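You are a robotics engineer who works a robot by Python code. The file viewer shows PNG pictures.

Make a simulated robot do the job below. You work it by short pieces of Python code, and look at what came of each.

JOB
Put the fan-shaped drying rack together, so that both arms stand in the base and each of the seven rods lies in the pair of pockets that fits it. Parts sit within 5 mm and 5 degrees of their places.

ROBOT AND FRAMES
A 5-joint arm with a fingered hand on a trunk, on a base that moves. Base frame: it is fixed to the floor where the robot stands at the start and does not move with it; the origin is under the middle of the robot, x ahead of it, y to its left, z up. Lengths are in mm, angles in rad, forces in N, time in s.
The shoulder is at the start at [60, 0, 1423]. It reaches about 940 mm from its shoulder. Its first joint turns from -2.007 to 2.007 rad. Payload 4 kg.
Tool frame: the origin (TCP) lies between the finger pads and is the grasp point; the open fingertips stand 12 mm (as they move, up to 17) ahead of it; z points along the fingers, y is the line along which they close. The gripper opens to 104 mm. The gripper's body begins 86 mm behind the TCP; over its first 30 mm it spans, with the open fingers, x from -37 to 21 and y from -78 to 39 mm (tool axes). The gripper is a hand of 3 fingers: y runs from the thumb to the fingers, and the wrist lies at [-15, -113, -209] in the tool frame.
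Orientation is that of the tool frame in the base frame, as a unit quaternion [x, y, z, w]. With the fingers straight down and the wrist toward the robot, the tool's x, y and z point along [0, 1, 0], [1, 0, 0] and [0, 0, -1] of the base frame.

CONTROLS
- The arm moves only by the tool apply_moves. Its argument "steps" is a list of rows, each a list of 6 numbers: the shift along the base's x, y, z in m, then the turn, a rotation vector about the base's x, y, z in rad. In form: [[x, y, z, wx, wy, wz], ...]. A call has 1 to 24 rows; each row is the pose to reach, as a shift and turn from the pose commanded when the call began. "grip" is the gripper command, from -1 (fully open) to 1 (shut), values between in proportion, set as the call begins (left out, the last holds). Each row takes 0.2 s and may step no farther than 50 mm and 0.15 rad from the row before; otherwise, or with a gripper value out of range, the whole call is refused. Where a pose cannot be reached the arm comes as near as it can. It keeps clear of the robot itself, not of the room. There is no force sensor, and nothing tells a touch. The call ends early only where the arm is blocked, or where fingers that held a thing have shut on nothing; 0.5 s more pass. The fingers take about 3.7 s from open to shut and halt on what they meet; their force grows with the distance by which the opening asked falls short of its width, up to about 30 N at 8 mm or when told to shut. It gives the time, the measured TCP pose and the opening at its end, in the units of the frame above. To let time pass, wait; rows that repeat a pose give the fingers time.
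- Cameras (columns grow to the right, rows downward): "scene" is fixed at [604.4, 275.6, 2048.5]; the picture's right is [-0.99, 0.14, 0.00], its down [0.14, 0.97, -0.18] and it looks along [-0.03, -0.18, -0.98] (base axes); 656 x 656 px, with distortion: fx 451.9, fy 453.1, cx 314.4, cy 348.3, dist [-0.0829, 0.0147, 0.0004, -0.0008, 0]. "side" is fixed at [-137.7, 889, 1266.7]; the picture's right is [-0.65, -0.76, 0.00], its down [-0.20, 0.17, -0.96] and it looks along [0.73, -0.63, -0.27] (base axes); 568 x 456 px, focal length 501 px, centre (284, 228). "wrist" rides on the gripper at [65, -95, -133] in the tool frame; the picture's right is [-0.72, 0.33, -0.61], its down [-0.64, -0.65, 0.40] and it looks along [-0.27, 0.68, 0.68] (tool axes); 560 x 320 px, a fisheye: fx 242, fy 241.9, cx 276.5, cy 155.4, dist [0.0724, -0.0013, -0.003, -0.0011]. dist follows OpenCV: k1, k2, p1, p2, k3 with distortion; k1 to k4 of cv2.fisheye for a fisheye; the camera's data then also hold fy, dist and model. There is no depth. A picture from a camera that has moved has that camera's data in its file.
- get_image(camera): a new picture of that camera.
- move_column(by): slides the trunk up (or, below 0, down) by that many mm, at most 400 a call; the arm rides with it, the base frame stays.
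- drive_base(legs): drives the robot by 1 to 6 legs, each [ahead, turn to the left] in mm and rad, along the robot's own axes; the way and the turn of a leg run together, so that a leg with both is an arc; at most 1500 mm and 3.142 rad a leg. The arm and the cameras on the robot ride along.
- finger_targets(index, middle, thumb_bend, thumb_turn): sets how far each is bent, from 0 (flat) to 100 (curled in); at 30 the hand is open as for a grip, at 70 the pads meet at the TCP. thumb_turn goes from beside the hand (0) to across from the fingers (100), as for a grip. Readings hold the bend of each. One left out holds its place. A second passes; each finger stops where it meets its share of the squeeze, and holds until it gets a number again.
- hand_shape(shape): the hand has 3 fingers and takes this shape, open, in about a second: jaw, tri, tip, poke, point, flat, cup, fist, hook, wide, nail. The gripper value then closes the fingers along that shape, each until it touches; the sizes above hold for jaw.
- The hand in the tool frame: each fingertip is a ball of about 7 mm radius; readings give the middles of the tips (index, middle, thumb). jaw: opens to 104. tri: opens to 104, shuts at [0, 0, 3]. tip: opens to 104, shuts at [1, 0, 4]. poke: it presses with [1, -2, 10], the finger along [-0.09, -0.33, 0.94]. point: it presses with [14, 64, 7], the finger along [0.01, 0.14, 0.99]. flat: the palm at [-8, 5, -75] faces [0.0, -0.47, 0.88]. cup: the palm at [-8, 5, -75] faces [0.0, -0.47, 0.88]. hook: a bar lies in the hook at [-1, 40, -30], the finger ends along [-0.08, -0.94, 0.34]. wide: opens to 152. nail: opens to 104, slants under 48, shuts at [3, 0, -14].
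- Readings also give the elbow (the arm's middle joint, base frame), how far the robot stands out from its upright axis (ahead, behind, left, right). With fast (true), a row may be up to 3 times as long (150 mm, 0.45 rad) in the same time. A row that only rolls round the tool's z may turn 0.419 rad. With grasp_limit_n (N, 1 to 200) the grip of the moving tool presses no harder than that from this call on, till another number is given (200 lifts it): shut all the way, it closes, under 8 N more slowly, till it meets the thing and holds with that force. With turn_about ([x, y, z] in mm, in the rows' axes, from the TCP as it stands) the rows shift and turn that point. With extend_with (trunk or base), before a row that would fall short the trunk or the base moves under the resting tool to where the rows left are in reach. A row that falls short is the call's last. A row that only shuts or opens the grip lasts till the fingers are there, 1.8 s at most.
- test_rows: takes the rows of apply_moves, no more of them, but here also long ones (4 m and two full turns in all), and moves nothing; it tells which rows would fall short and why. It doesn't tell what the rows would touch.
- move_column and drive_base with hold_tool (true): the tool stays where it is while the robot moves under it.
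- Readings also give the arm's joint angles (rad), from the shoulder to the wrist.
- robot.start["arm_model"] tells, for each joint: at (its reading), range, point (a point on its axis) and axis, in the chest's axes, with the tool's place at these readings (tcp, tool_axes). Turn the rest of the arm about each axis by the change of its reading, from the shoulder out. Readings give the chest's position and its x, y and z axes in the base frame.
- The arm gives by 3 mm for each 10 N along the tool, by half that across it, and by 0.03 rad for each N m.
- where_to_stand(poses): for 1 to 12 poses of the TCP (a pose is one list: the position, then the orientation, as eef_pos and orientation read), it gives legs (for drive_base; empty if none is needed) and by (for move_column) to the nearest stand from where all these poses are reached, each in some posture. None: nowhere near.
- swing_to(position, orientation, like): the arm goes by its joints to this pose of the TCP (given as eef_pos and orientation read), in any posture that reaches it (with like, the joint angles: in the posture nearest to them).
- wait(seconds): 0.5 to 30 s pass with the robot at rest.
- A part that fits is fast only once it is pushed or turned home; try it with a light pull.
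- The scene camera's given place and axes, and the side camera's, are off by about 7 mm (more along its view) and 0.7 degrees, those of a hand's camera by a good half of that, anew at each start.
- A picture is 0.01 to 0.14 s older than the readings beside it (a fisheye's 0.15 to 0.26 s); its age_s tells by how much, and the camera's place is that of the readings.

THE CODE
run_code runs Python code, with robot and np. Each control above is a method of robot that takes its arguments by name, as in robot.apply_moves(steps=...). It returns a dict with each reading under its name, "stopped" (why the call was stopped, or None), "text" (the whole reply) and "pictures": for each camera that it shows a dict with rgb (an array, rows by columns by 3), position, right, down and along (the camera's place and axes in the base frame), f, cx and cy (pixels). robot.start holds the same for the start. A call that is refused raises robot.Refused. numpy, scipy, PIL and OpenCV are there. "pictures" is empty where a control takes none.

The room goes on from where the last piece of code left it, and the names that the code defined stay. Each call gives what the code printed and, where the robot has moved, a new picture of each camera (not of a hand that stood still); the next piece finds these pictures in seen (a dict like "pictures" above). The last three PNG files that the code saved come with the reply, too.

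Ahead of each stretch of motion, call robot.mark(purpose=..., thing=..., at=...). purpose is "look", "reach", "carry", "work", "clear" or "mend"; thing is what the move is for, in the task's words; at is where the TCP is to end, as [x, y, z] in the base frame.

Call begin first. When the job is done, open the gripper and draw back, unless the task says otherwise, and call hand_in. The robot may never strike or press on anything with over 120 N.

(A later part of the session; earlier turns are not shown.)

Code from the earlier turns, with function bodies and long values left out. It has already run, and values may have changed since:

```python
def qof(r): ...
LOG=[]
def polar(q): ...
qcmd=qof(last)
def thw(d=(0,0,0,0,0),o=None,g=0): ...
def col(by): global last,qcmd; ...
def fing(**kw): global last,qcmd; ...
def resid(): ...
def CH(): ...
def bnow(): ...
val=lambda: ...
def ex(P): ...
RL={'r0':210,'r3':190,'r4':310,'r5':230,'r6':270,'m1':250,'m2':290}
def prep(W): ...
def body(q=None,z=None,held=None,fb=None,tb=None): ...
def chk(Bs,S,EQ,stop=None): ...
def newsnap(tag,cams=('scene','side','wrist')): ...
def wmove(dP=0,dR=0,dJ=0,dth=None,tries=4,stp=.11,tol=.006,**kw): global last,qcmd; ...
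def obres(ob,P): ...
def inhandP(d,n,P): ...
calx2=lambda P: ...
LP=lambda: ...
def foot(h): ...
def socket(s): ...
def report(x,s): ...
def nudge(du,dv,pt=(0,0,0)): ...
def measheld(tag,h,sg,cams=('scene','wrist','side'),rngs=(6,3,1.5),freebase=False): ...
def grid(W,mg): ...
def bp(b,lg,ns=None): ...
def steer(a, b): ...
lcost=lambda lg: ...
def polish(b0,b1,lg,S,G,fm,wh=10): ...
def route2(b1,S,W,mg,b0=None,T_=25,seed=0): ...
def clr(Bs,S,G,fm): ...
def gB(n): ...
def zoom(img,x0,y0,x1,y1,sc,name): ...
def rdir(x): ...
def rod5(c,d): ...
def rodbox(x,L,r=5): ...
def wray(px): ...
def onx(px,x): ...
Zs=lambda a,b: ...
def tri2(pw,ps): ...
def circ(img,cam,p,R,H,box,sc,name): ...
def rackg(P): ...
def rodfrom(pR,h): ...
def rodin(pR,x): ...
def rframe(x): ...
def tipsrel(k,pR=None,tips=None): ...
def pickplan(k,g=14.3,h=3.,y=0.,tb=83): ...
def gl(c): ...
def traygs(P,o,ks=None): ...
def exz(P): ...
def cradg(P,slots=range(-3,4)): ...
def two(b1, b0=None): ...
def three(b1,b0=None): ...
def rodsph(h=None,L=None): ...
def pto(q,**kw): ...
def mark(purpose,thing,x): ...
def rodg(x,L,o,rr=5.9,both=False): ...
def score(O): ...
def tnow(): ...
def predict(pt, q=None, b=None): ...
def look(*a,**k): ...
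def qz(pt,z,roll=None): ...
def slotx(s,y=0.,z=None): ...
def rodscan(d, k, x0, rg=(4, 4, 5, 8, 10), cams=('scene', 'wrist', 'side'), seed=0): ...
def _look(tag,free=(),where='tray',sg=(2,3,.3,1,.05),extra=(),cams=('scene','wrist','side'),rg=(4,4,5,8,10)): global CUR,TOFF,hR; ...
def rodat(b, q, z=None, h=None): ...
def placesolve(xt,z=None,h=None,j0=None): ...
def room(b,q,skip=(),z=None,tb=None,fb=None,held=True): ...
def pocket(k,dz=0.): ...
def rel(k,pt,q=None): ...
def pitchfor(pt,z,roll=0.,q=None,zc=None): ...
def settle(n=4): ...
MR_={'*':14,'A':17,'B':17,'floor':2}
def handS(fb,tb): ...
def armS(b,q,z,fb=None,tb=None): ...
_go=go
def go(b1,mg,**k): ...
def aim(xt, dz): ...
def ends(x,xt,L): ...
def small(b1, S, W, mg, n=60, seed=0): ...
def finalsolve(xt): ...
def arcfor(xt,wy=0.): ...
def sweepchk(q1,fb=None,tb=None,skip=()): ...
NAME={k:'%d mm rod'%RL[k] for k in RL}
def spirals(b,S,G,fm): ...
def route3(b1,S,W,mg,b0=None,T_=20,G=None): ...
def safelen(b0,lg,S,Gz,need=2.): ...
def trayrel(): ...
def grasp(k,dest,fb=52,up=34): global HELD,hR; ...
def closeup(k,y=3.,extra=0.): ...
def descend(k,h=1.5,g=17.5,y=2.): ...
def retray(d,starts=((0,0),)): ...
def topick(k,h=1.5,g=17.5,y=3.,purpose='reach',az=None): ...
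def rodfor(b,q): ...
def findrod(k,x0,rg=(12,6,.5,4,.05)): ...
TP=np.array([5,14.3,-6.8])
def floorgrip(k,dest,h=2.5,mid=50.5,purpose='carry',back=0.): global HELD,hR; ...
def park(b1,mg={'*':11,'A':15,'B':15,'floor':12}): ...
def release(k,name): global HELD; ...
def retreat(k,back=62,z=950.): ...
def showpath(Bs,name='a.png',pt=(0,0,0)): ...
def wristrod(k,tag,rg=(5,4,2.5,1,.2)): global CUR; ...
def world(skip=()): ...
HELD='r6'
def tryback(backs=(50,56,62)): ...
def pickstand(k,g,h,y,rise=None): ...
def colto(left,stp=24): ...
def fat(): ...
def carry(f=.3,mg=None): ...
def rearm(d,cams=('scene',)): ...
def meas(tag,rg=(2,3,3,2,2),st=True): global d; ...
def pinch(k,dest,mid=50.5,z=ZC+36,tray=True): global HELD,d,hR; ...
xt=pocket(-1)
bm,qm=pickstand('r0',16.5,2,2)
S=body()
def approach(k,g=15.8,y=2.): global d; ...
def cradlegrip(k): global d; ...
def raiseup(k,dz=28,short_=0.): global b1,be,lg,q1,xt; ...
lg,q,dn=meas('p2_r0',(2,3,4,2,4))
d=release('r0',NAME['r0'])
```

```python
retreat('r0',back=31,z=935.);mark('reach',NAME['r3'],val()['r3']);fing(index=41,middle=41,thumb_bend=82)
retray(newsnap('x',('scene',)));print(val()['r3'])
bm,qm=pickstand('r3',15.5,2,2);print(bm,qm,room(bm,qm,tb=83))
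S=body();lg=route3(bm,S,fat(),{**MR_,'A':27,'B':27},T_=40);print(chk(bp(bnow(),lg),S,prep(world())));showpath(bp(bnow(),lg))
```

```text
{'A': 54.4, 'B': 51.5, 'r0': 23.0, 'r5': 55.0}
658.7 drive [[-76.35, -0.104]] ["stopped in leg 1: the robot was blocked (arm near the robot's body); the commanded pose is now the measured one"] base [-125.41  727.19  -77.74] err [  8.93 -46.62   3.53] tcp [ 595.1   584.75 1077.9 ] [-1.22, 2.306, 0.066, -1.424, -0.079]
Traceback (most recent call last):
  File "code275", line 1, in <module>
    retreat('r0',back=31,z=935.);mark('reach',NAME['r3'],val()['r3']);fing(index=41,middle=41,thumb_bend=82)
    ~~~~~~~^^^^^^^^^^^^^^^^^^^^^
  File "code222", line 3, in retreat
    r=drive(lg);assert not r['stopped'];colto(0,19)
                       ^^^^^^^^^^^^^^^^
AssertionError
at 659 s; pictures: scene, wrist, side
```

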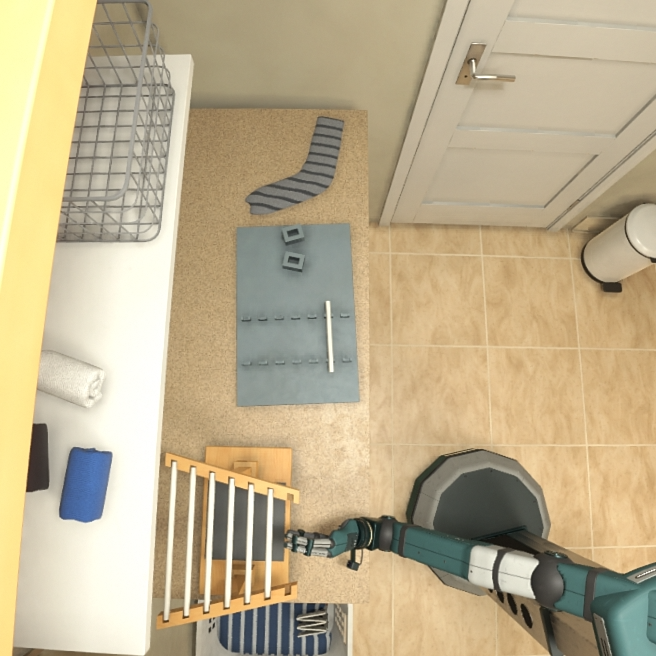

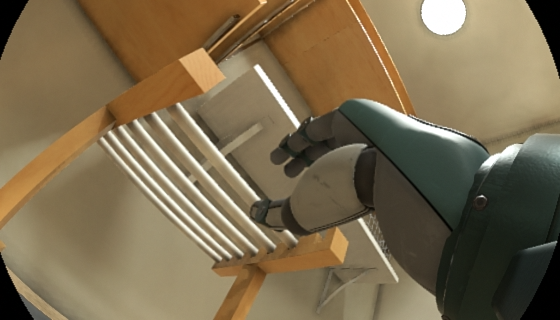

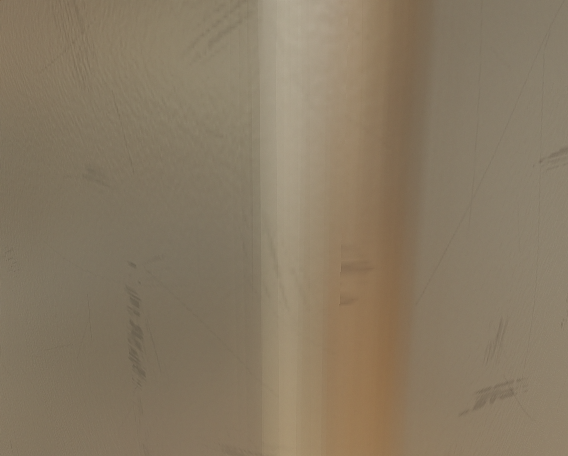

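```python
print(last['text'])
for r in LOG[-14:]: print(r['time'],bool(r['stopped']),qof(r).tolist(),polar(qof(r)).round(4).tolist())
o=-.8-resid();print(resid(),thw([0,0,0,0,0],o))
print([(r['time'],polar(qof(r))[:3].round(4).tolist()) for r in LOG if r.get('stopped') and r['time']>120])
th=np.array([polar(qof(r))[:2] for r in LOG if r['time']>120 and not r.get('stopped')]);print(np.percentile(th,[0,5,50,95,100],axis=0).round(4).tolist())
```

```text
time: 658.7
eef_pos: [682.2, 480.3, 1077.9]
orientation: [0.572, 0.429, 0.384, 0.585]
width: 37.8
shape: fingers
bend: [41.0, 41.0, 73.0, 100.0]
fingertips: [[6.4, 44.4, 4.1], [-11.0, 45.0, 4.3], [-0.9, -7.7, 3.1]]
joint angles: [-1.22, 2.306, 0.0, 0.066, 0.0, -1.424, -0.079]
elbow: [213.1, 611.7, 1202.1]
trunk travel left (down, up): [-967.0, 23.0]
robot x, y, heading: [-4.6, 738.4, -1.519]
stands out: [315.0, 286.0, 693.0, 326.0]
chest position: [-5.6, 737.9, 1454.4]
chest axes: [[0.0508, -0.9987, -0.0016], [0.9987, 0.0508, -0.0003], [0.0004, -0.0016, 1.0]]
stopped in leg 1: the robot was blocked (arm near the robot's body); the commanded pose is now the measured one
639.3 False [-1.225, 2.325, 0.026, -1.747, -0.082] [-1.225, 0.8033, 695.0366, 0.604, -0.082]
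639.8 False [-1.225, 2.313, 0.051, -1.761, -0.082] [-1.225, 0.8026, 695.8029, 0.603, -0.082]
644.2 False [-1.223, 2.314, 0.045, -1.758, -0.082] [-1.223, 0.8046, 695.6289, 0.601, -0.082]
648.0 False [-1.222, 2.32, 0.037, -1.752, -0.08] [-1.222, 0.8027, 695.3871, 0.605, -0.08]
648.5 False [-1.222, 2.32, 0.037, -1.754, -0.08] [-1.222, 0.8027, 695.3871, 0.603, -0.08]
649.9 False [-1.222, 2.321, 0.035, -1.41, -0.08] [-1.222, 0.8028, 695.325, 0.946, -0.08]
650.4 False [-1.222, 2.321, 0.031, -1.407, -0.079] [-1.222, 0.8048, 695.1985, 0.945, -0.079]
651.3 False [-1.222, 2.318, 0.042, -1.412, -0.079] [-1.222, 0.8022, 695.5395, 0.948, -0.079]
651.8 False [-1.222, 2.316, 0.042, -1.414, -0.079] [-1.222, 0.8042, 695.5395, 0.944, -0.079]
653.5 False [-1.222, 2.313, 0.049, -1.415, -0.08] [-1.222, 0.8036, 695.7456, 0.947, -0.08]
654.0 False [-1.222, 2.313, 0.049, -1.415, -0.08] [-1.222, 0.8036, 695.7456, 0.947, -0.08]
654.5 False [-1.222, 2.313, 0.049, -1.415, -0.08] [-1.222, 0.8036, 695.7456, 0.947, -0.08]
656.7 True [-1.222, 2.311, 0.054, -1.419, -0.08] [-1.222, 0.803, 695.8875, 0.946, -0.08]
658.7 True [-1.22, 2.306, 0.066, -1.424, -0.079] [-1.22, 0.8019, 696.2105, 0.948, -0.079]
1.265625 (-2, 9)
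[(170.4, [-1.216, 0.8072, 695.5395]), (522.1, [-1.223, 0.7978, 695.2621]), (522.8, [-1.223, 0.7978, 695.2621]), (523.5, [-1.223, 0.7978, 695.2621]), (581.1, [-1.223, 0.7996, 695.6876]), (656.7, [-1.222, 0.803, 695.8875]), (658.7, [-1.22, 0.8019, 696.2105])]
[[-1.225, 0.7956], [-1.223, 0.7973], [-1.22, 0.8016], [-1.213, 0.8072], [-1.213, 0.8109]]
at 659 s; pictures: scene, wrist, side
```

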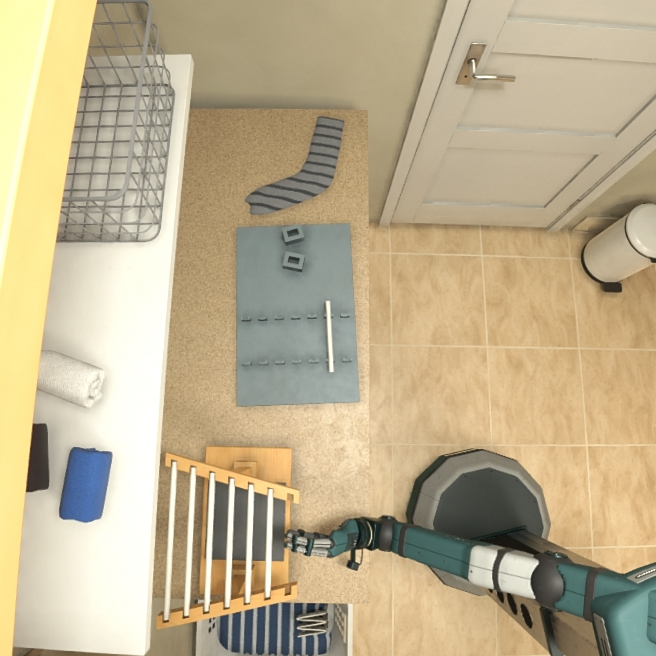

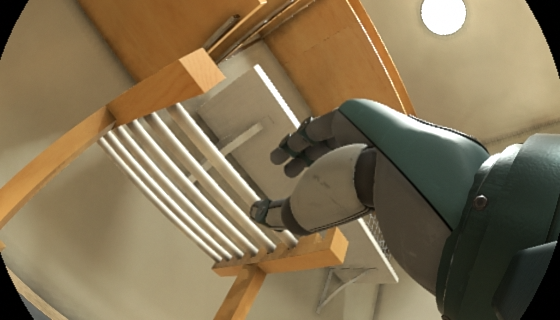

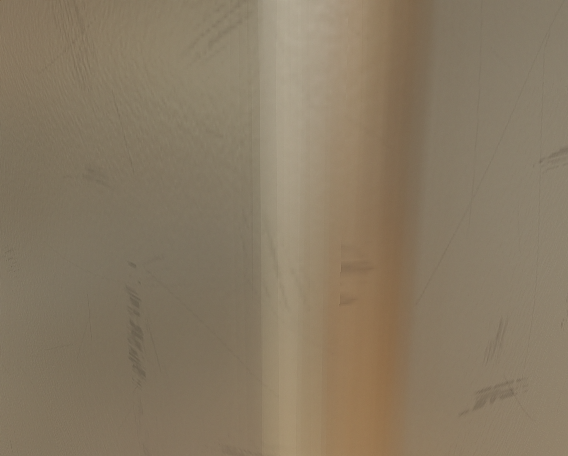

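```python
q=pitchfor([0,0,0],925.);c=sweepchk(q);print(c)
if min(c.values())>8:
    pto(q,stp=.12,dth=.0035);settle();o=-.8-resid();print(resid(),thw([0,0,0,0,0],o),qcmd.tolist())
```

```text
{'A': 53.1, 'B': 42.7, 'r0': 8.9, 'r5': 42.9, 'base': 29.6, 'table': 52.4}
660.7 wmove 6 / 6 (-2, 9) ok [-1.222, 2.314, 0.04, -0.75, 0.002] tcp [617.15 585.65 930.4 ]
661.2 wait [617.15 585.65 930.5 ] [41.0, 41.0, 73.0, 100.0] [[6.4, 44.4, 4.1], [-11.0, 45.0, 4.3], [-0.9, -7.7, 3.1]] 37.8
-1.703125 (-6, 2) [-1.22, 2.314, 0.04, -0.752, 0.002]
at 661 s; pictures: scene, wrist, side
```

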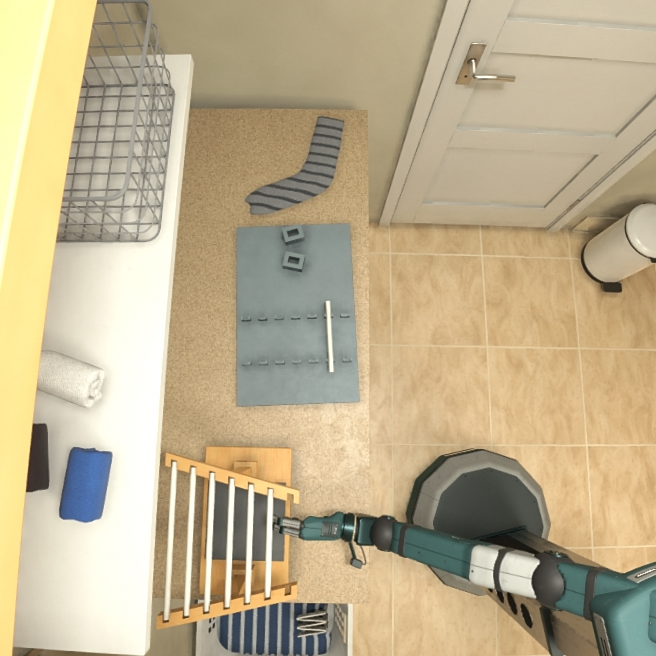

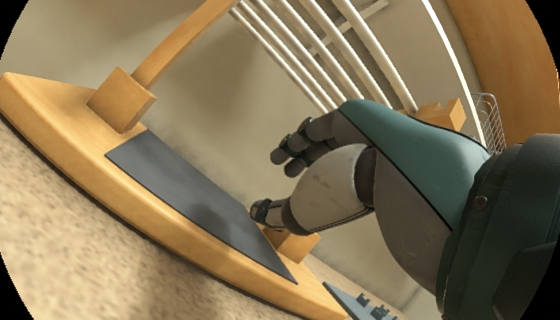

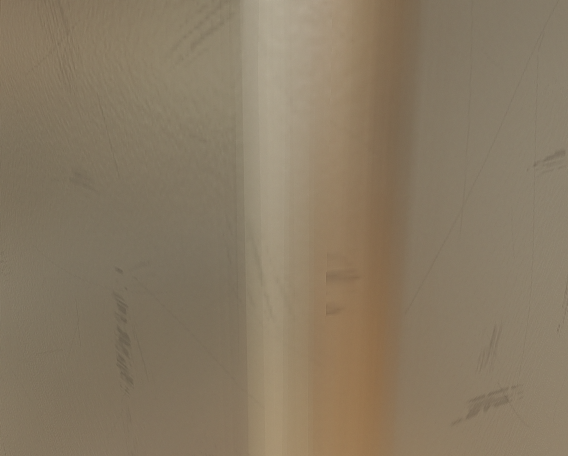

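```python
print(room(bnow(),qcmd,z=CH()[0][2]+23))
mark('reach',NAME['r3'],val()['r3']);colto(0);fing(index=41,middle=41,thumb_bend=82)
retray(newsnap('x',('scene',)));print(val()['r3'],last['trunk travel left (down, up)'])
bm,qm=pickstand('r3',15.5,2,2);print(bm,qm,room(bm,qm,tb=83))
S=body();lg=route3(bm,S,fat(),{**MR_,'A':27,'B':27},T_=40);print(chk(bp(bnow(),lg),S,prep(world())));showpath(bp(bnow(),lg))
```

```text
{'base': 56.3}
662.2 col 23.0 ok [] [-1.22, 2.321, 0.026, -0.745, 0.002] z 952.7 22.2 0.0
663.1 fing {'index': 41, 'middle': 41, 'thumb_bend': 82} None [41.0, 41.0, 83.0, 100.0] [[6.4, 44.4, 4.1], [-11.0, 45.0, 4.3], [4.5, 13.9, -8.0]] 17.8
tray moved [-0.09 -0.03 -0.  ] (206, 238) from start [22.18 -6.94  3.2 ]
[515.88 127.74 888.71   3.36   0.02] [-990.0, 0.0]
[-238.27  132.63  -67.49] [-1.22  2.32  0.03 -0.41 -0.  ] {'table': 22.9, 'tray': 14.2, 'crad': 31.8, 'r3': 2.1}
route 1117 [[188.85, -0.58], [356.13, 0.14], [70.62, 0.62]] 0
{'B': 45.1, 'r3': 59.0}
[-246.95  132.63 -110.97] [-118.49  727.88  -67.49]
at 663 s; pictures: scene, wrist, side, a.png
```

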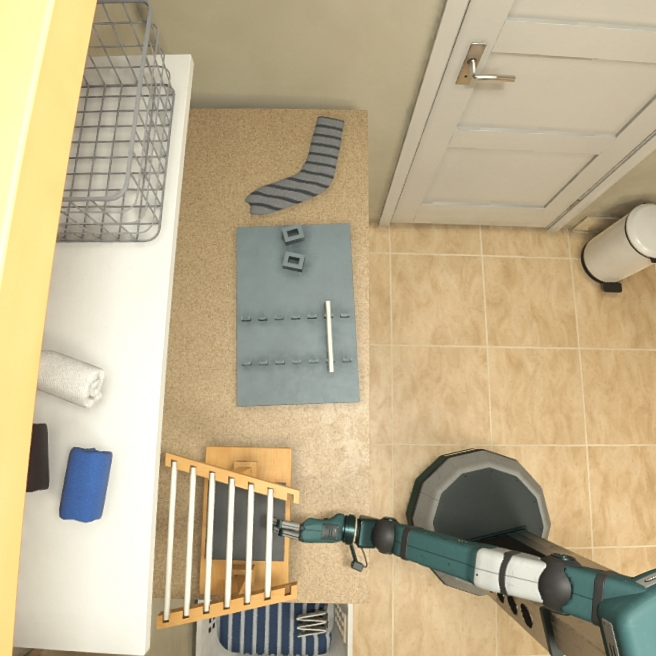

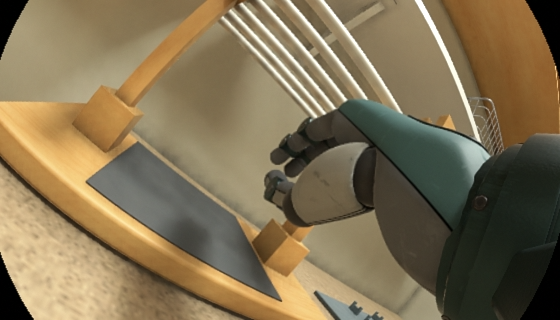

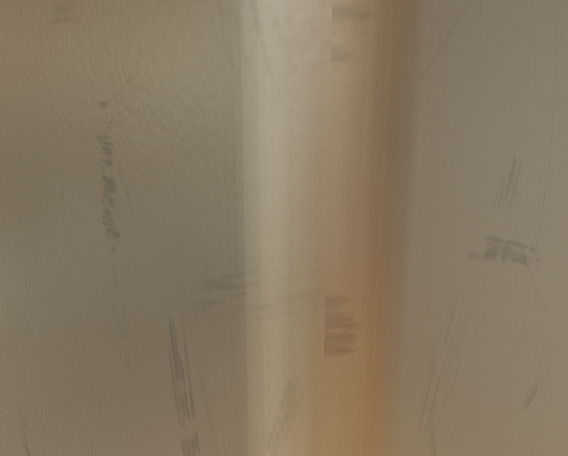

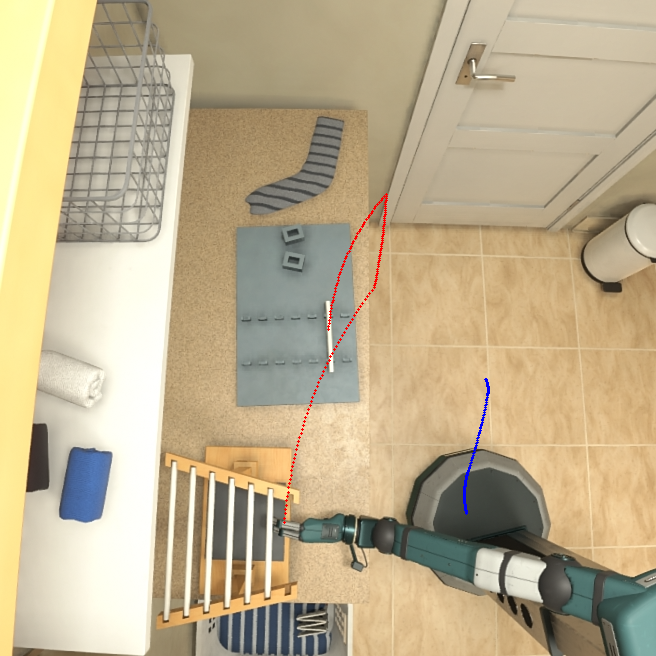

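```python
go=_go
go(bm,MR_,lg=lg,T_=30,W=fat());settle()
d=look('a_r3x',['r3'],sg=(1.5,2,.2,.5,.05))
x=val()['r3'];F=rframe(x);q=qz(TP,x[2]+1.5,0.);e=F@(predict(TP,q)-x[:3]);print(e,sweepchk(q,tb=83))
approach('r3',g=15.3)
```

```text
path {}
669.0 drive [[180.092, -0.57], [354.764, 0.107], [81.084, 0.642]] [] base [-239.05  134.65  -67.79] err [-0.78  2.02 -0.3 ] tcp [518.21 121.1  952.5 ] [-1.222, 2.321, 0.024, -0.742, 0.002]
669.5 wait [518.49 120.64 952.6 ] [41.0, 41.0, 83.0, 100.0] [[6.4, 44.4, 4.1], [-11.0, 45.0, 4.3], [4.5, 13.9, -8.0]] 17.8
670.0 wait [518.6  120.56 952.6 ] [41.0, 41.0, 83.0, 100.0] [[6.4, 44.4, 4.1], [-11.0, 45.0, 4.3], [4.5, 13.9, -8.0]] 17.8
a_r3x t [-1.12  0.62 -0.13  0.02 -0.06  0.09] (401, 491) 0 res [0.18, 0.17] {'r3': [515.81, 127.01, 888.59, 3.33, 0.03]}
[-17.15  -0.18   1.5 ] {'r3': 1.4, 'tray': 14.0, 'crad': 28.9, 'table': 22.7}
670.6 drive [[4.408, 0.009]] [] base [-236.32  129.73  -67.31] err [ 0.98 -0.4   0.03] tcp [520.85 124.78 951.2 ] [-1.222, 2.321, 0.024, -0.742, 0.002]
{'r3': 4.0, 'tray': 27.8, 'table': 36.4, 'crad': 38.9}
671.9 wmove 4 / 4 (-10, 1) ok [-1.222, 2.307, 0.056, -0.494, 0.0] tcp [500.49 123.45 890.7 ]
672.4 wait [500.48 123.55 890.7 ] [41.0, 41.0, 83.0, 100.0] [[6.4, 44.4, 4.1], [-11.0, 45.0, 4.3], [4.5, 13.9, -8.0]] 17.8
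b_r3186 t [-0.56 -0.11  0.66  0.13 -0.09  0.05] (281, 346) 0 res [0.19, 0.17] {'r3': [515.91, 127.01, 888.57, 3.31, 0.05]}
[[ 22.42   4.12  25.43]
 [ 22.85 -13.28  25.59]
 [ -9.39   2.55  17.33]] [array([-11.57,   3.07,   9.  ]), array([-12.93,   3.08,   6.  ]), array([-15.05,   3.1 ,   1.5 ])]
at 672 s; pictures: scene, wrist, side, w.png
```

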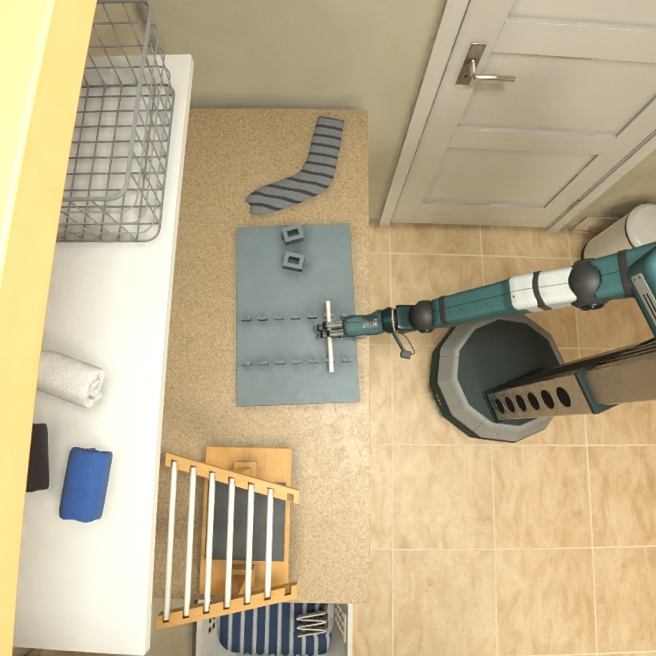

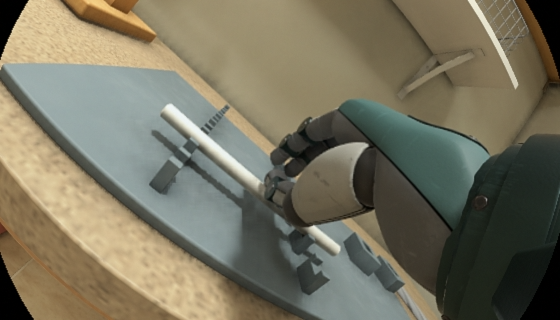

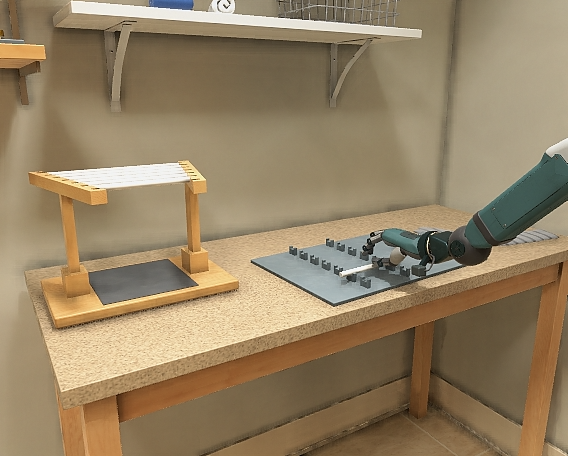

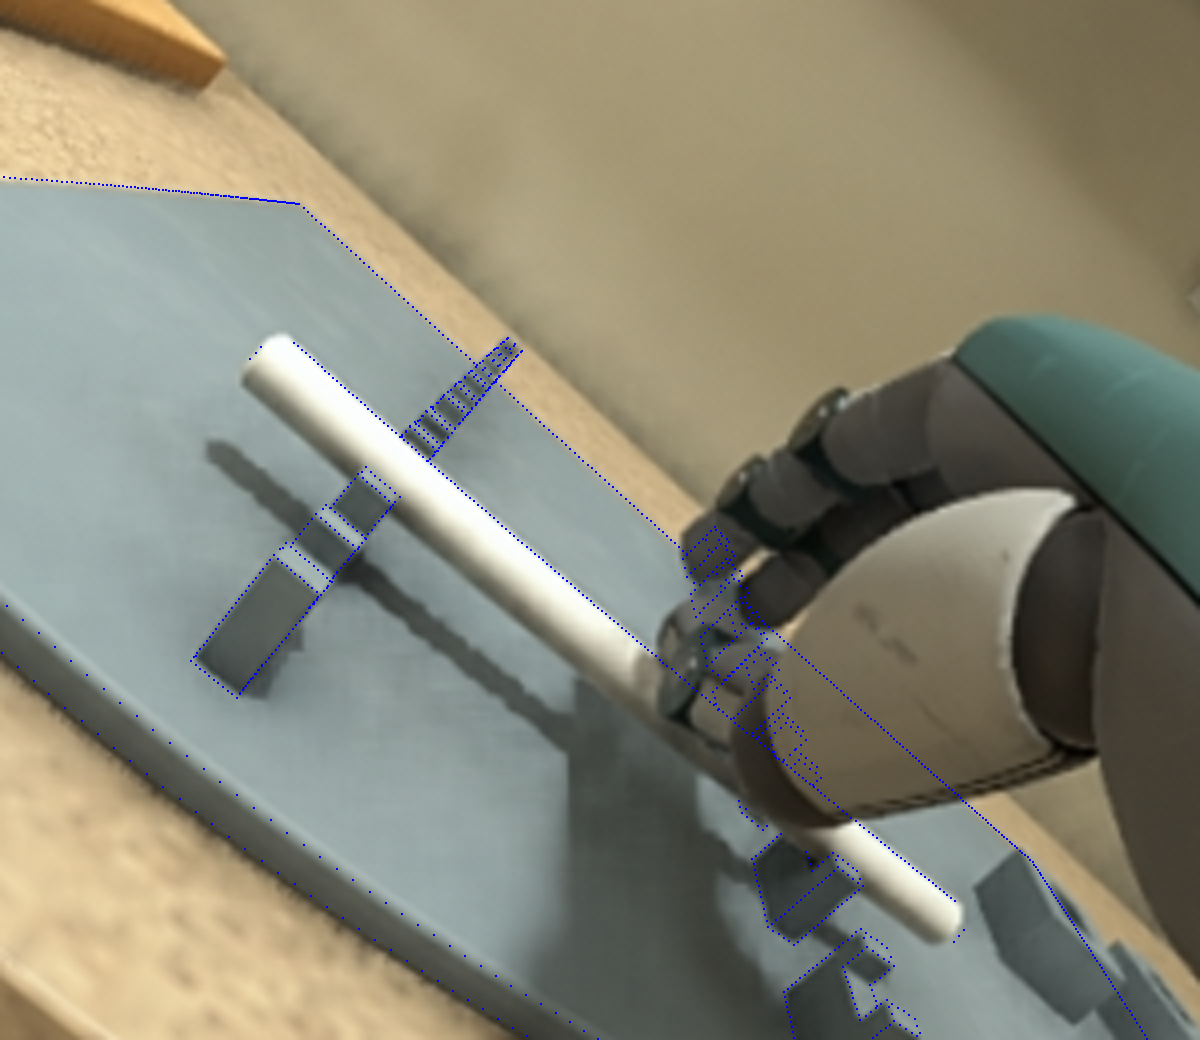

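```python
cradlegrip('r3')
```

```text
673.4 wmove 2 / 2 (-9, 3) ok [-1.222, 2.316, 0.04, -0.417, 0.002] tcp [491.55 122.99 876.7 ]
673.9 wait [491.75 123.03 876.7 ] [41.0, 41.0, 84.0, 100.0] [[6.4, 44.4, 4.1], [-11.0, 45.0, 4.3], [3.1, 13.7, -6.9]] 17.4
c_r3187 t [ 0.12  0.04  0.23  0.21 -0.01  0.06] (251, 325) 0 res [0.2, 0.17] {'r3': [516.33, 127.26, 888.63, 3.02, 0.07]}
[-16.28   2.32   1.05] [[ 15.04   3.5    7.7 ]
 [ 15.55 -13.9    7.79]
 [-16.86   0.42   0.81]]
675.2 drive [[6.033, 0.007]] [] base [-234.29  125.4   -66.89] err [ 1.   -1.19  0.03] tcp [494.16 123.73 877.1 ] [-1.222, 2.316, 0.04, -0.417, 0.002]
thumb at [-13.01   1.11   1.05] [3.1, 13.7, -6.9]
676.5 fing {'index': 52, 'middle': 50.5} None [51.0, 50.0, 80.0, 100.0] [[5.9, 32.5, 3.2], [-11.2, 33.0, 3.2], [4.0, 14.6, -7.2]] 5.6
677.9 wmove 4 / 4 (-4, 4) ok [-1.222, 2.307, 0.056, -0.597, 0.002] tcp [509.98 123.7  912.8 ]
678.4 wait [509.86 123.78 912.8 ] [50.0, 50.0, 81.0, 100.0] [[5.8, 33.0, 4.0], [-11.0, 33.3, 3.5], [4.6, 14.9, -7.2]] 7.0
678.9 wait [509.86 123.78 912.7 ] [50.0, 50.0, 81.0, 100.0] [[5.8, 33.0, 4.0], [-11.0, 33.3, 3.5], [4.6, 14.9, -7.2]] 7.0
tray moved [ 0.45  0.18 -0.08] (157, 179) from start [22.63 -6.76  3.12]
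fr3189 t [ 0.9   0.39  0.48  0.06 -0.05 -0.02] (351, 450) 71 res [0.19, 0.18] {'r3': [530.6, 128.62, 926.4, 3.22, 2.61]}
 in hand [ 3.09 23.23  2.39] [ 1.48 -1.88] [[5.8, 33.0, 4.0], [-11.0, 33.3, 3.5], [4.6, 14.9, -7.2]]
[[  8.37   2.91   5.19]
 [  8.22 -13.85   6.47]
 [-12.59   1.61   1.54]]
at 679 s; pictures: scene, wrist, side, w.png
```

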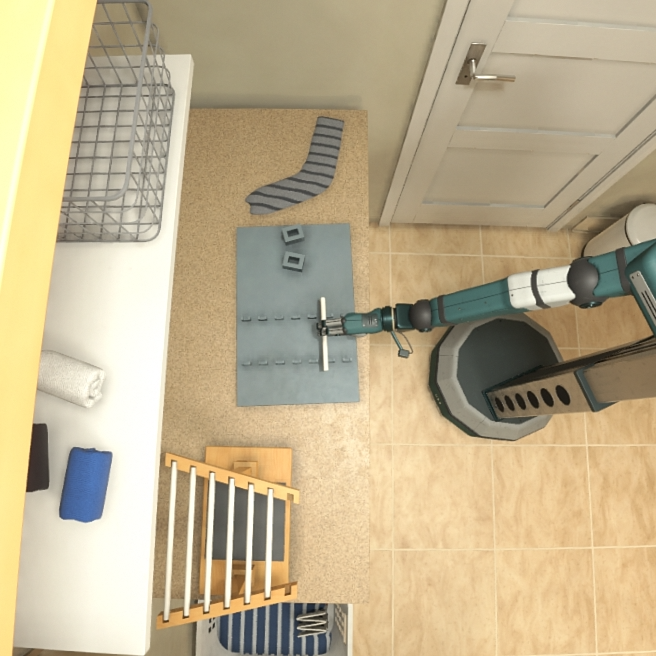

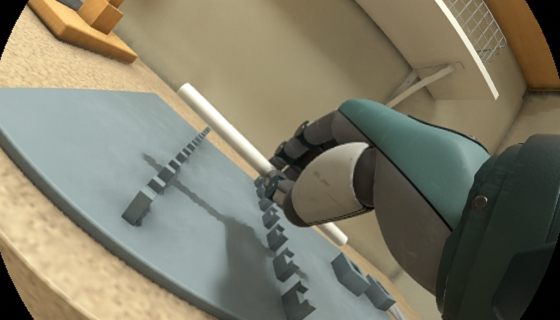

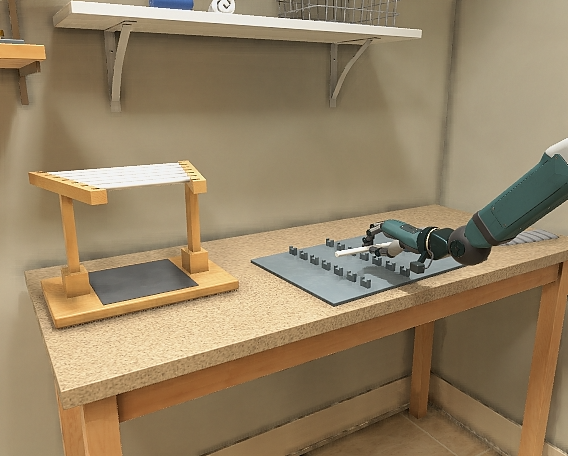

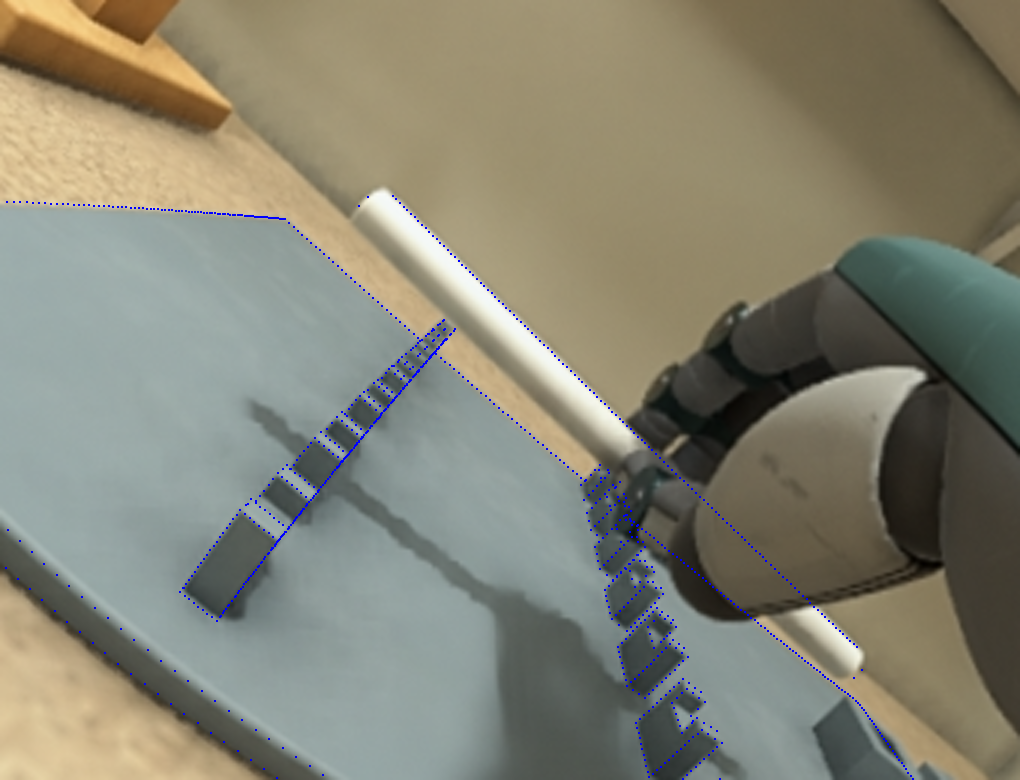

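```python
raiseup('r3',dz=29,short_=3)
print(resid(),thw([0,0,0,0,0],-.8-resid()))
```

```text
{'table': 51.7, 'tray': 43.1, 'crad': 27.0} {}
681.4 wmove 10 / 10 (-4, 4) ok [-1.222, 2.313, 0.044, -1.742, -0.033] tcp [ 452.45  119.19 1166.8 ]
681.9 wait [ 452.53  119.31 1166.8 ] [50.0, 50.0, 81.0, 100.0] [[5.8, 33.0, 4.0], [-11.0, 33.3, 3.5], [4.6, 14.9, -7.2]] 7.0
u_r3190 t [ 0.25  0.32 -0.49  0.01 -0.   -0.  ] (0, 0) 70 res [0.16, 0.06] {'r3': [449.5, 123.52, 1190.04, 3.66, -0.53]}
 in hand [ 3.37 24.41  3.45] [ 1.17 -1.83] [[5.8, 33.0, 4.0], [-11.0, 33.3, 3.5], [4.6, 14.9, -7.2]]
AL [-0.22  0.17  0.02  0.01 -0.06  0.01]
BR [ 0.05  0.07  0.    0.01  0.02 -0.01]
[-134.52  650.14  -71.29] [-1.22  2.31  0.05 -1.42 -0.02] {'A': 14.4, 'B': 14.5, 'r0': 34.6} {'A': 58.8, 'r0': 34.6}
route 1136 [[-65.11, -0.66], [-353.76, -0.08], [-128.17, 0.66]] 0
{'B': 57.1}
[-241.99  124.96 -109.1 ] [-125.21  652.98  -66.9 ]
0.328125 (-6, 3)
at 682 s; pictures: scene, wrist, side, a.png, w.png
```

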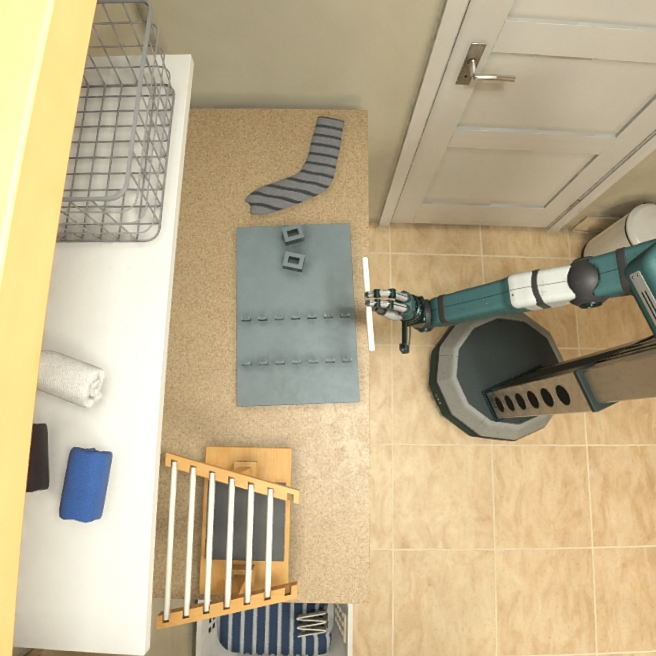

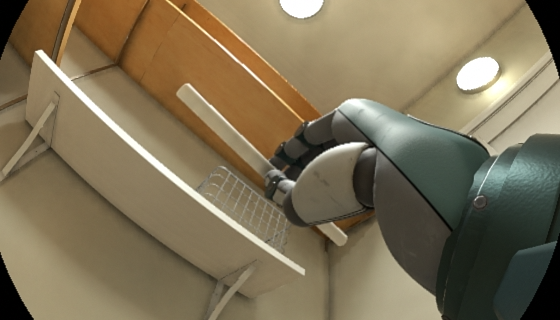

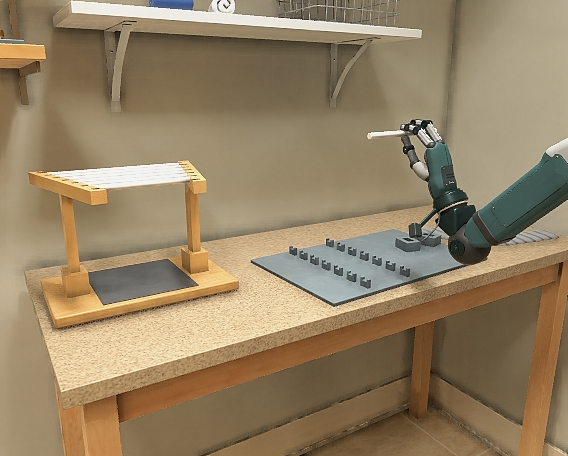

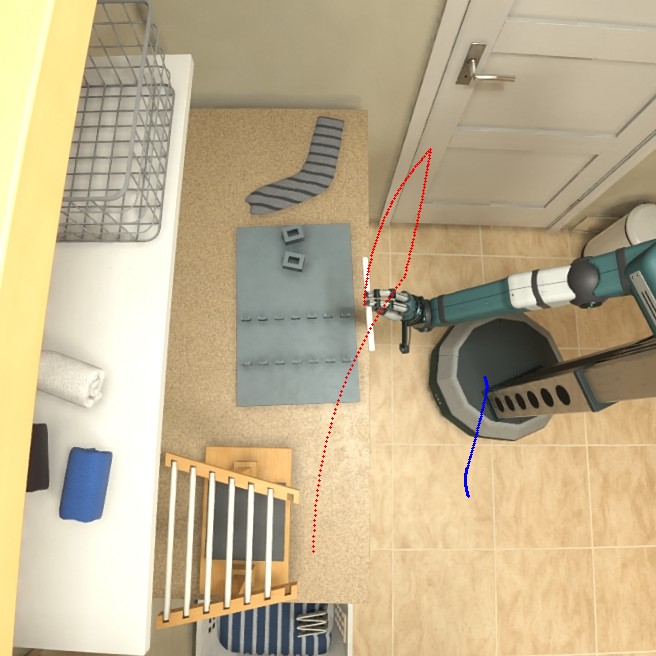

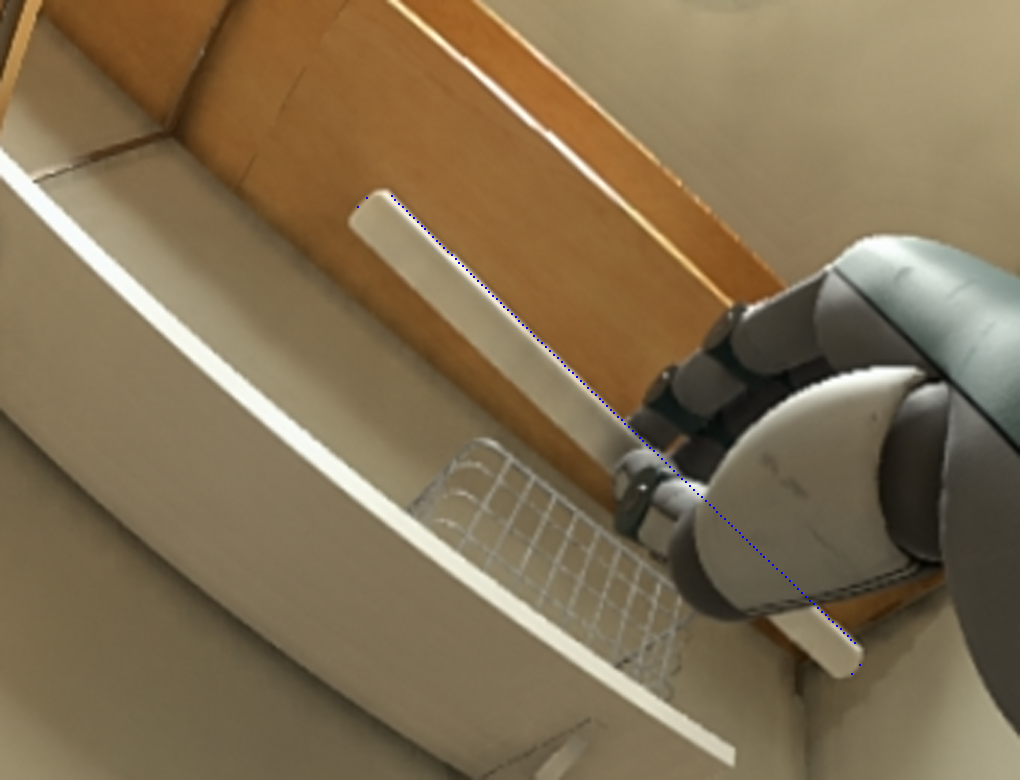

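```python
carry(.5,{**MR_,'A':27,'B':27})
settle();l,q,dn=finalsolve(xt);q,e=aim(xt,max(dn-3,20));c=sweepchk(q);print(c,e);assert min(c.values())>5
pto(q,stp=.1);lg,q,dn=meas('p_r3')
```

```text
{}
685.7 drive [[-65.109, -0.66], [-176.882, -0.038]] [] base [-193.    355.37 -106.75] err [-2.43 -3.54  0.16] tcp [ 332.04  -89.44 1164.8 ] [-1.22, 2.309, 0.052, -1.747, -0.031]
 path {}
689.1 drive [[-261.515, 0.115], [-43.99, 0.504]] [] base [-134.64  654.62  -71.44] err [ 0.84  1.65 -0.15] tcp [ 550.81  592.76 1165.  ] [-1.218, 2.314, 0.045, -1.744, -0.031]
689.6 wait [ 549.95  593.74 1165.2 ] [50.0, 50.0, 81.0, 100.0] [[5.8, 33.0, 4.0], [-11.0, 33.3, 3.5], [4.6, 14.9, -7.2]] 7.0
690.1 wait [ 549.93  593.83 1165.2 ] [50.0, 50.0, 81.0, 100.0] [[5.8, 33.0, 4.0], [-11.0, 33.3, 3.5], [4.6, 14.9, -7.2]] 7.0
arc [4.8138, 0.0049] dq [0.313, 0.008] down 30.0 {'A': 58.7, 'r0': 34.5} {'table': 59.8, 'A': 56.9, 'B': 48.3, 'r0': 25.7}
{'A': 12.5, 'B': 12.6, 'r0': 34.5} [ 0.08  0.91 26.97 -0.29 -0.  ]
691.7 wmove 4 / 4 (-1, 3) ok [-1.22, 2.316, 0.038, -1.415, -0.026] tcp [ 596.68  591.8  1103.9 ]
692.2 wait [ 596.68  591.8  1104.  ] [50.0, 50.0, 81.0, 100.0] [[5.8, 33.0, 4.0], [-11.0, 33.3, 3.5], [4.6, 14.9, -7.2]] 7.0
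p_r3 t [ 0.56  0.83 -0.22  0.03 -0.49 -0.13] (357, 419) 57 res [0.16, 0.17] {'r3': [600.41, 596.49, 1127.54, -0.79, -0.12]}
 in hand [ 3.24 23.53  2.61] [ 1.05 -1.83] [[5.8, 33.0, 4.0], [-11.0, 33.3, 3.5], [4.6, 14.9, -7.2]]
ERR [-0.25  1.18 27.36 -0.52 -0.23] [[-1.1, 1.2, 27.7], [0.6, 1.2, 27.0]]
arc [6.0055, 0.0059] dq [-0.014, 0.005] down 30.5 {'A': 58.3, 'r0': 33.4} {'A': 57.2, 'B': 48.4, 'r0': 24.7}
at 692 s; pictures: scene, wrist, side, w.png, s.png
```

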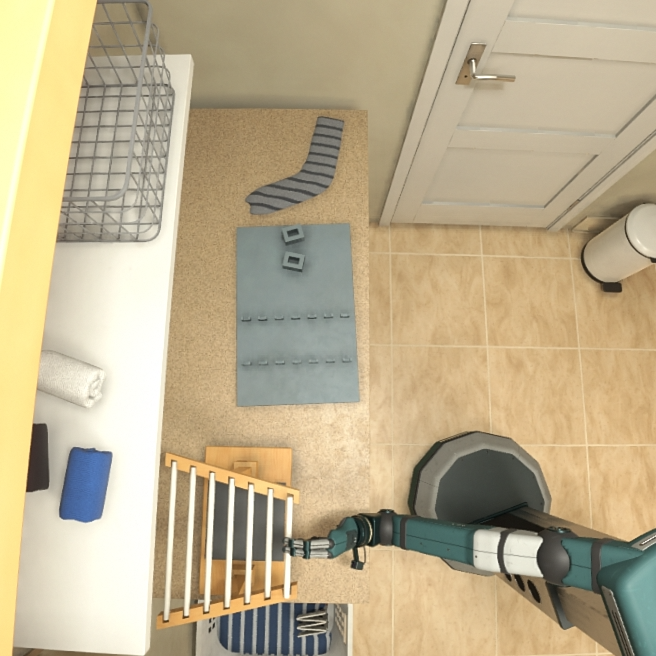

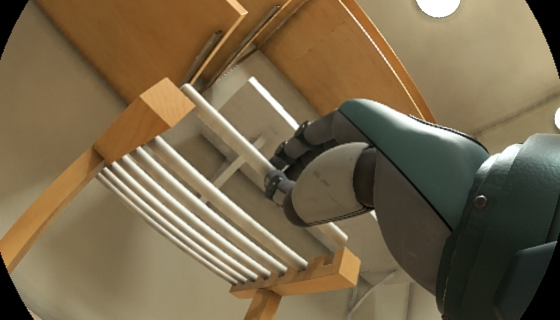

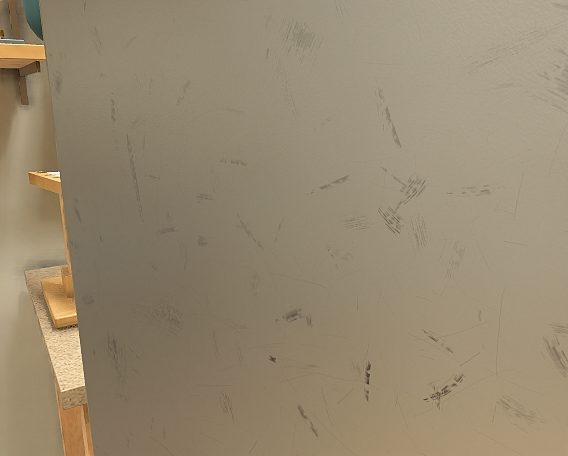

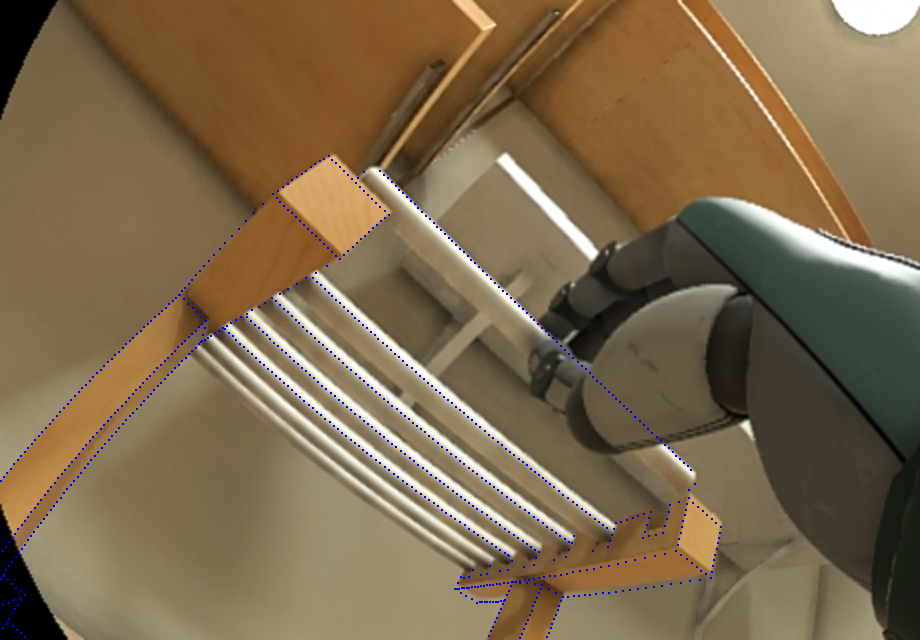

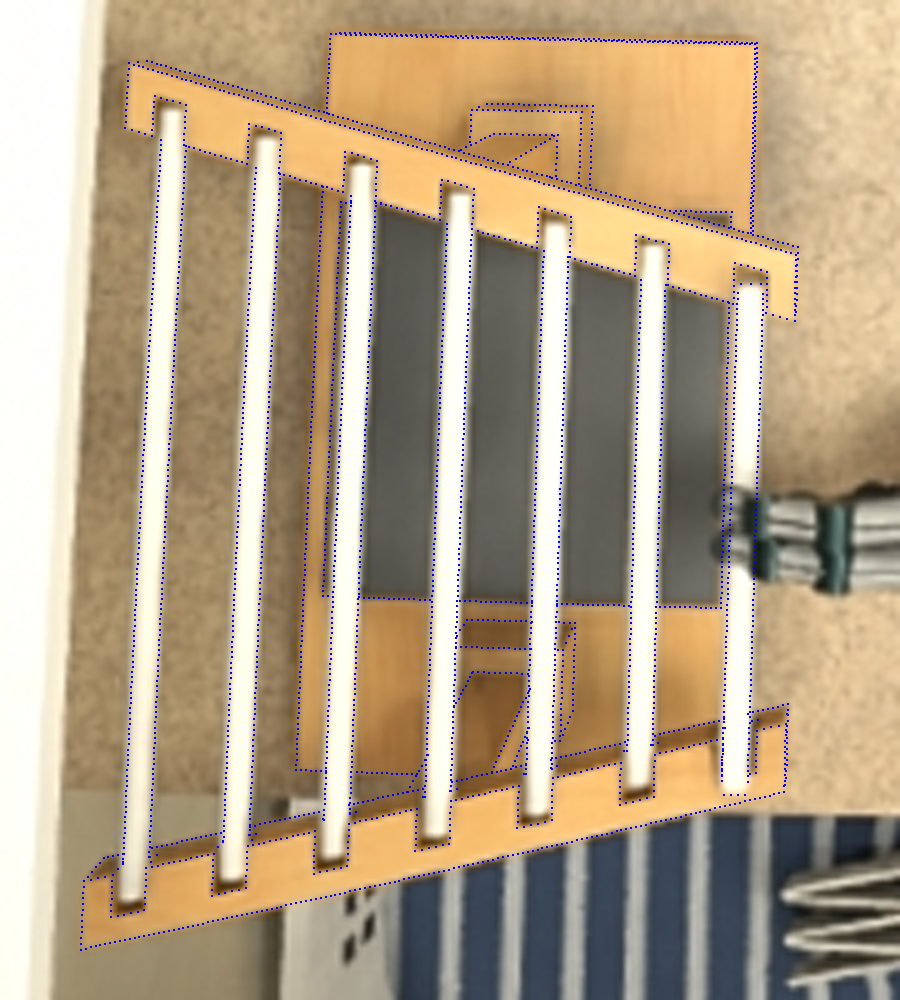

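```python
ok=col(-11.5);lg,q,dn=meas('p2_r3')
e=np.array(ends(val()[HELD],xt,RL[HELD]))
if ok and abs(e[:,0]).max()<1.35 and abs(e[:,1]).max()<1.6:
    col(-(e[:,2].mean()-1.2));lg,q,dn=meas('p3_r3',(2,3,4,2,4))
```

```text
693.1 col -11.5 ok [] [-1.22, 2.314, 0.042, -1.417, -0.026] z 1093.1 -10.9 12.0
693.6 wait [ 597.41  592.94 1093.  ] [50.0, 50.0, 81.0, 100.0] [[5.8, 33.0, 4.0], [-11.0, 33.3, 3.5], [4.6, 14.9, -7.2]] 7.0
p2_r3 t [ 0.51  0.29 -0.8   0.01 -0.61 -0.15] (425, 473) 51 res [0.16, 0.15] {'r3': [600.45, 596.63, 1115.19, -0.81, -0.07]}
 in hand [ 3.17 23.36  2.46] [ 1.11 -1.8 ] [[5.8, 33.0, 4.0], [-11.0, 33.3, 3.5], [4.6, 14.9, -7.2]]
ERR [-0.21  1.32 15.01 -0.55 -0.18] [[-1.1, 1.3, 15.3], [0.7, 1.3, 14.7]]
arc [6.946, 0.007] dq [-0.018, 0.004] down 18.8 {'A': 58.6, 'B': 56.6, 'r0': 33.6} {'A': 57.1, 'B': 49.0, 'r0': 24.9}
694.5 col -13.8 ok [] [-1.22, 2.314, 0.04, -1.415, -0.026] z 1080.5 -12.5 26.0
695.0 wait [ 597.62  592.87 1080.5 ] [50.0, 50.0, 81.0, 100.0] [[5.8, 33.0, 4.0], [-11.0, 33.3, 3.5], [4.6, 14.9, -7.2]] 7.0
p3_r3 t [ 0.25 -0.2  -0.76  0.   -0.57 -0.13] (450, 542) 47 res [0.16, 0.15] {'r3': [600.3, 597.66, 1101.53, -0.38, -0.13]}
 in hand [ 4.07 23.28  2.03] [ 1.03 -2.21] [[5.8, 33.0, 4.0], [-11.0, 33.3, 3.5], [4.6, 14.9, -7.2]]
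ERR [-0.36  2.35  1.36 -0.12 -0.24] [[-0.6, 2.3, 1.8], [-0.2, 2.3, 1.0]]
arc [1.8006, -0.001] dq [-0.001, 0.005] down 1.6 {'A': 57.9, 'B': 48.9, 'r0': 24.5} {'A': 57.5, 'B': 48.3, 'r0': 24.5}
at 695 s; pictures: scene, wrist, side, w.png, s.png
```

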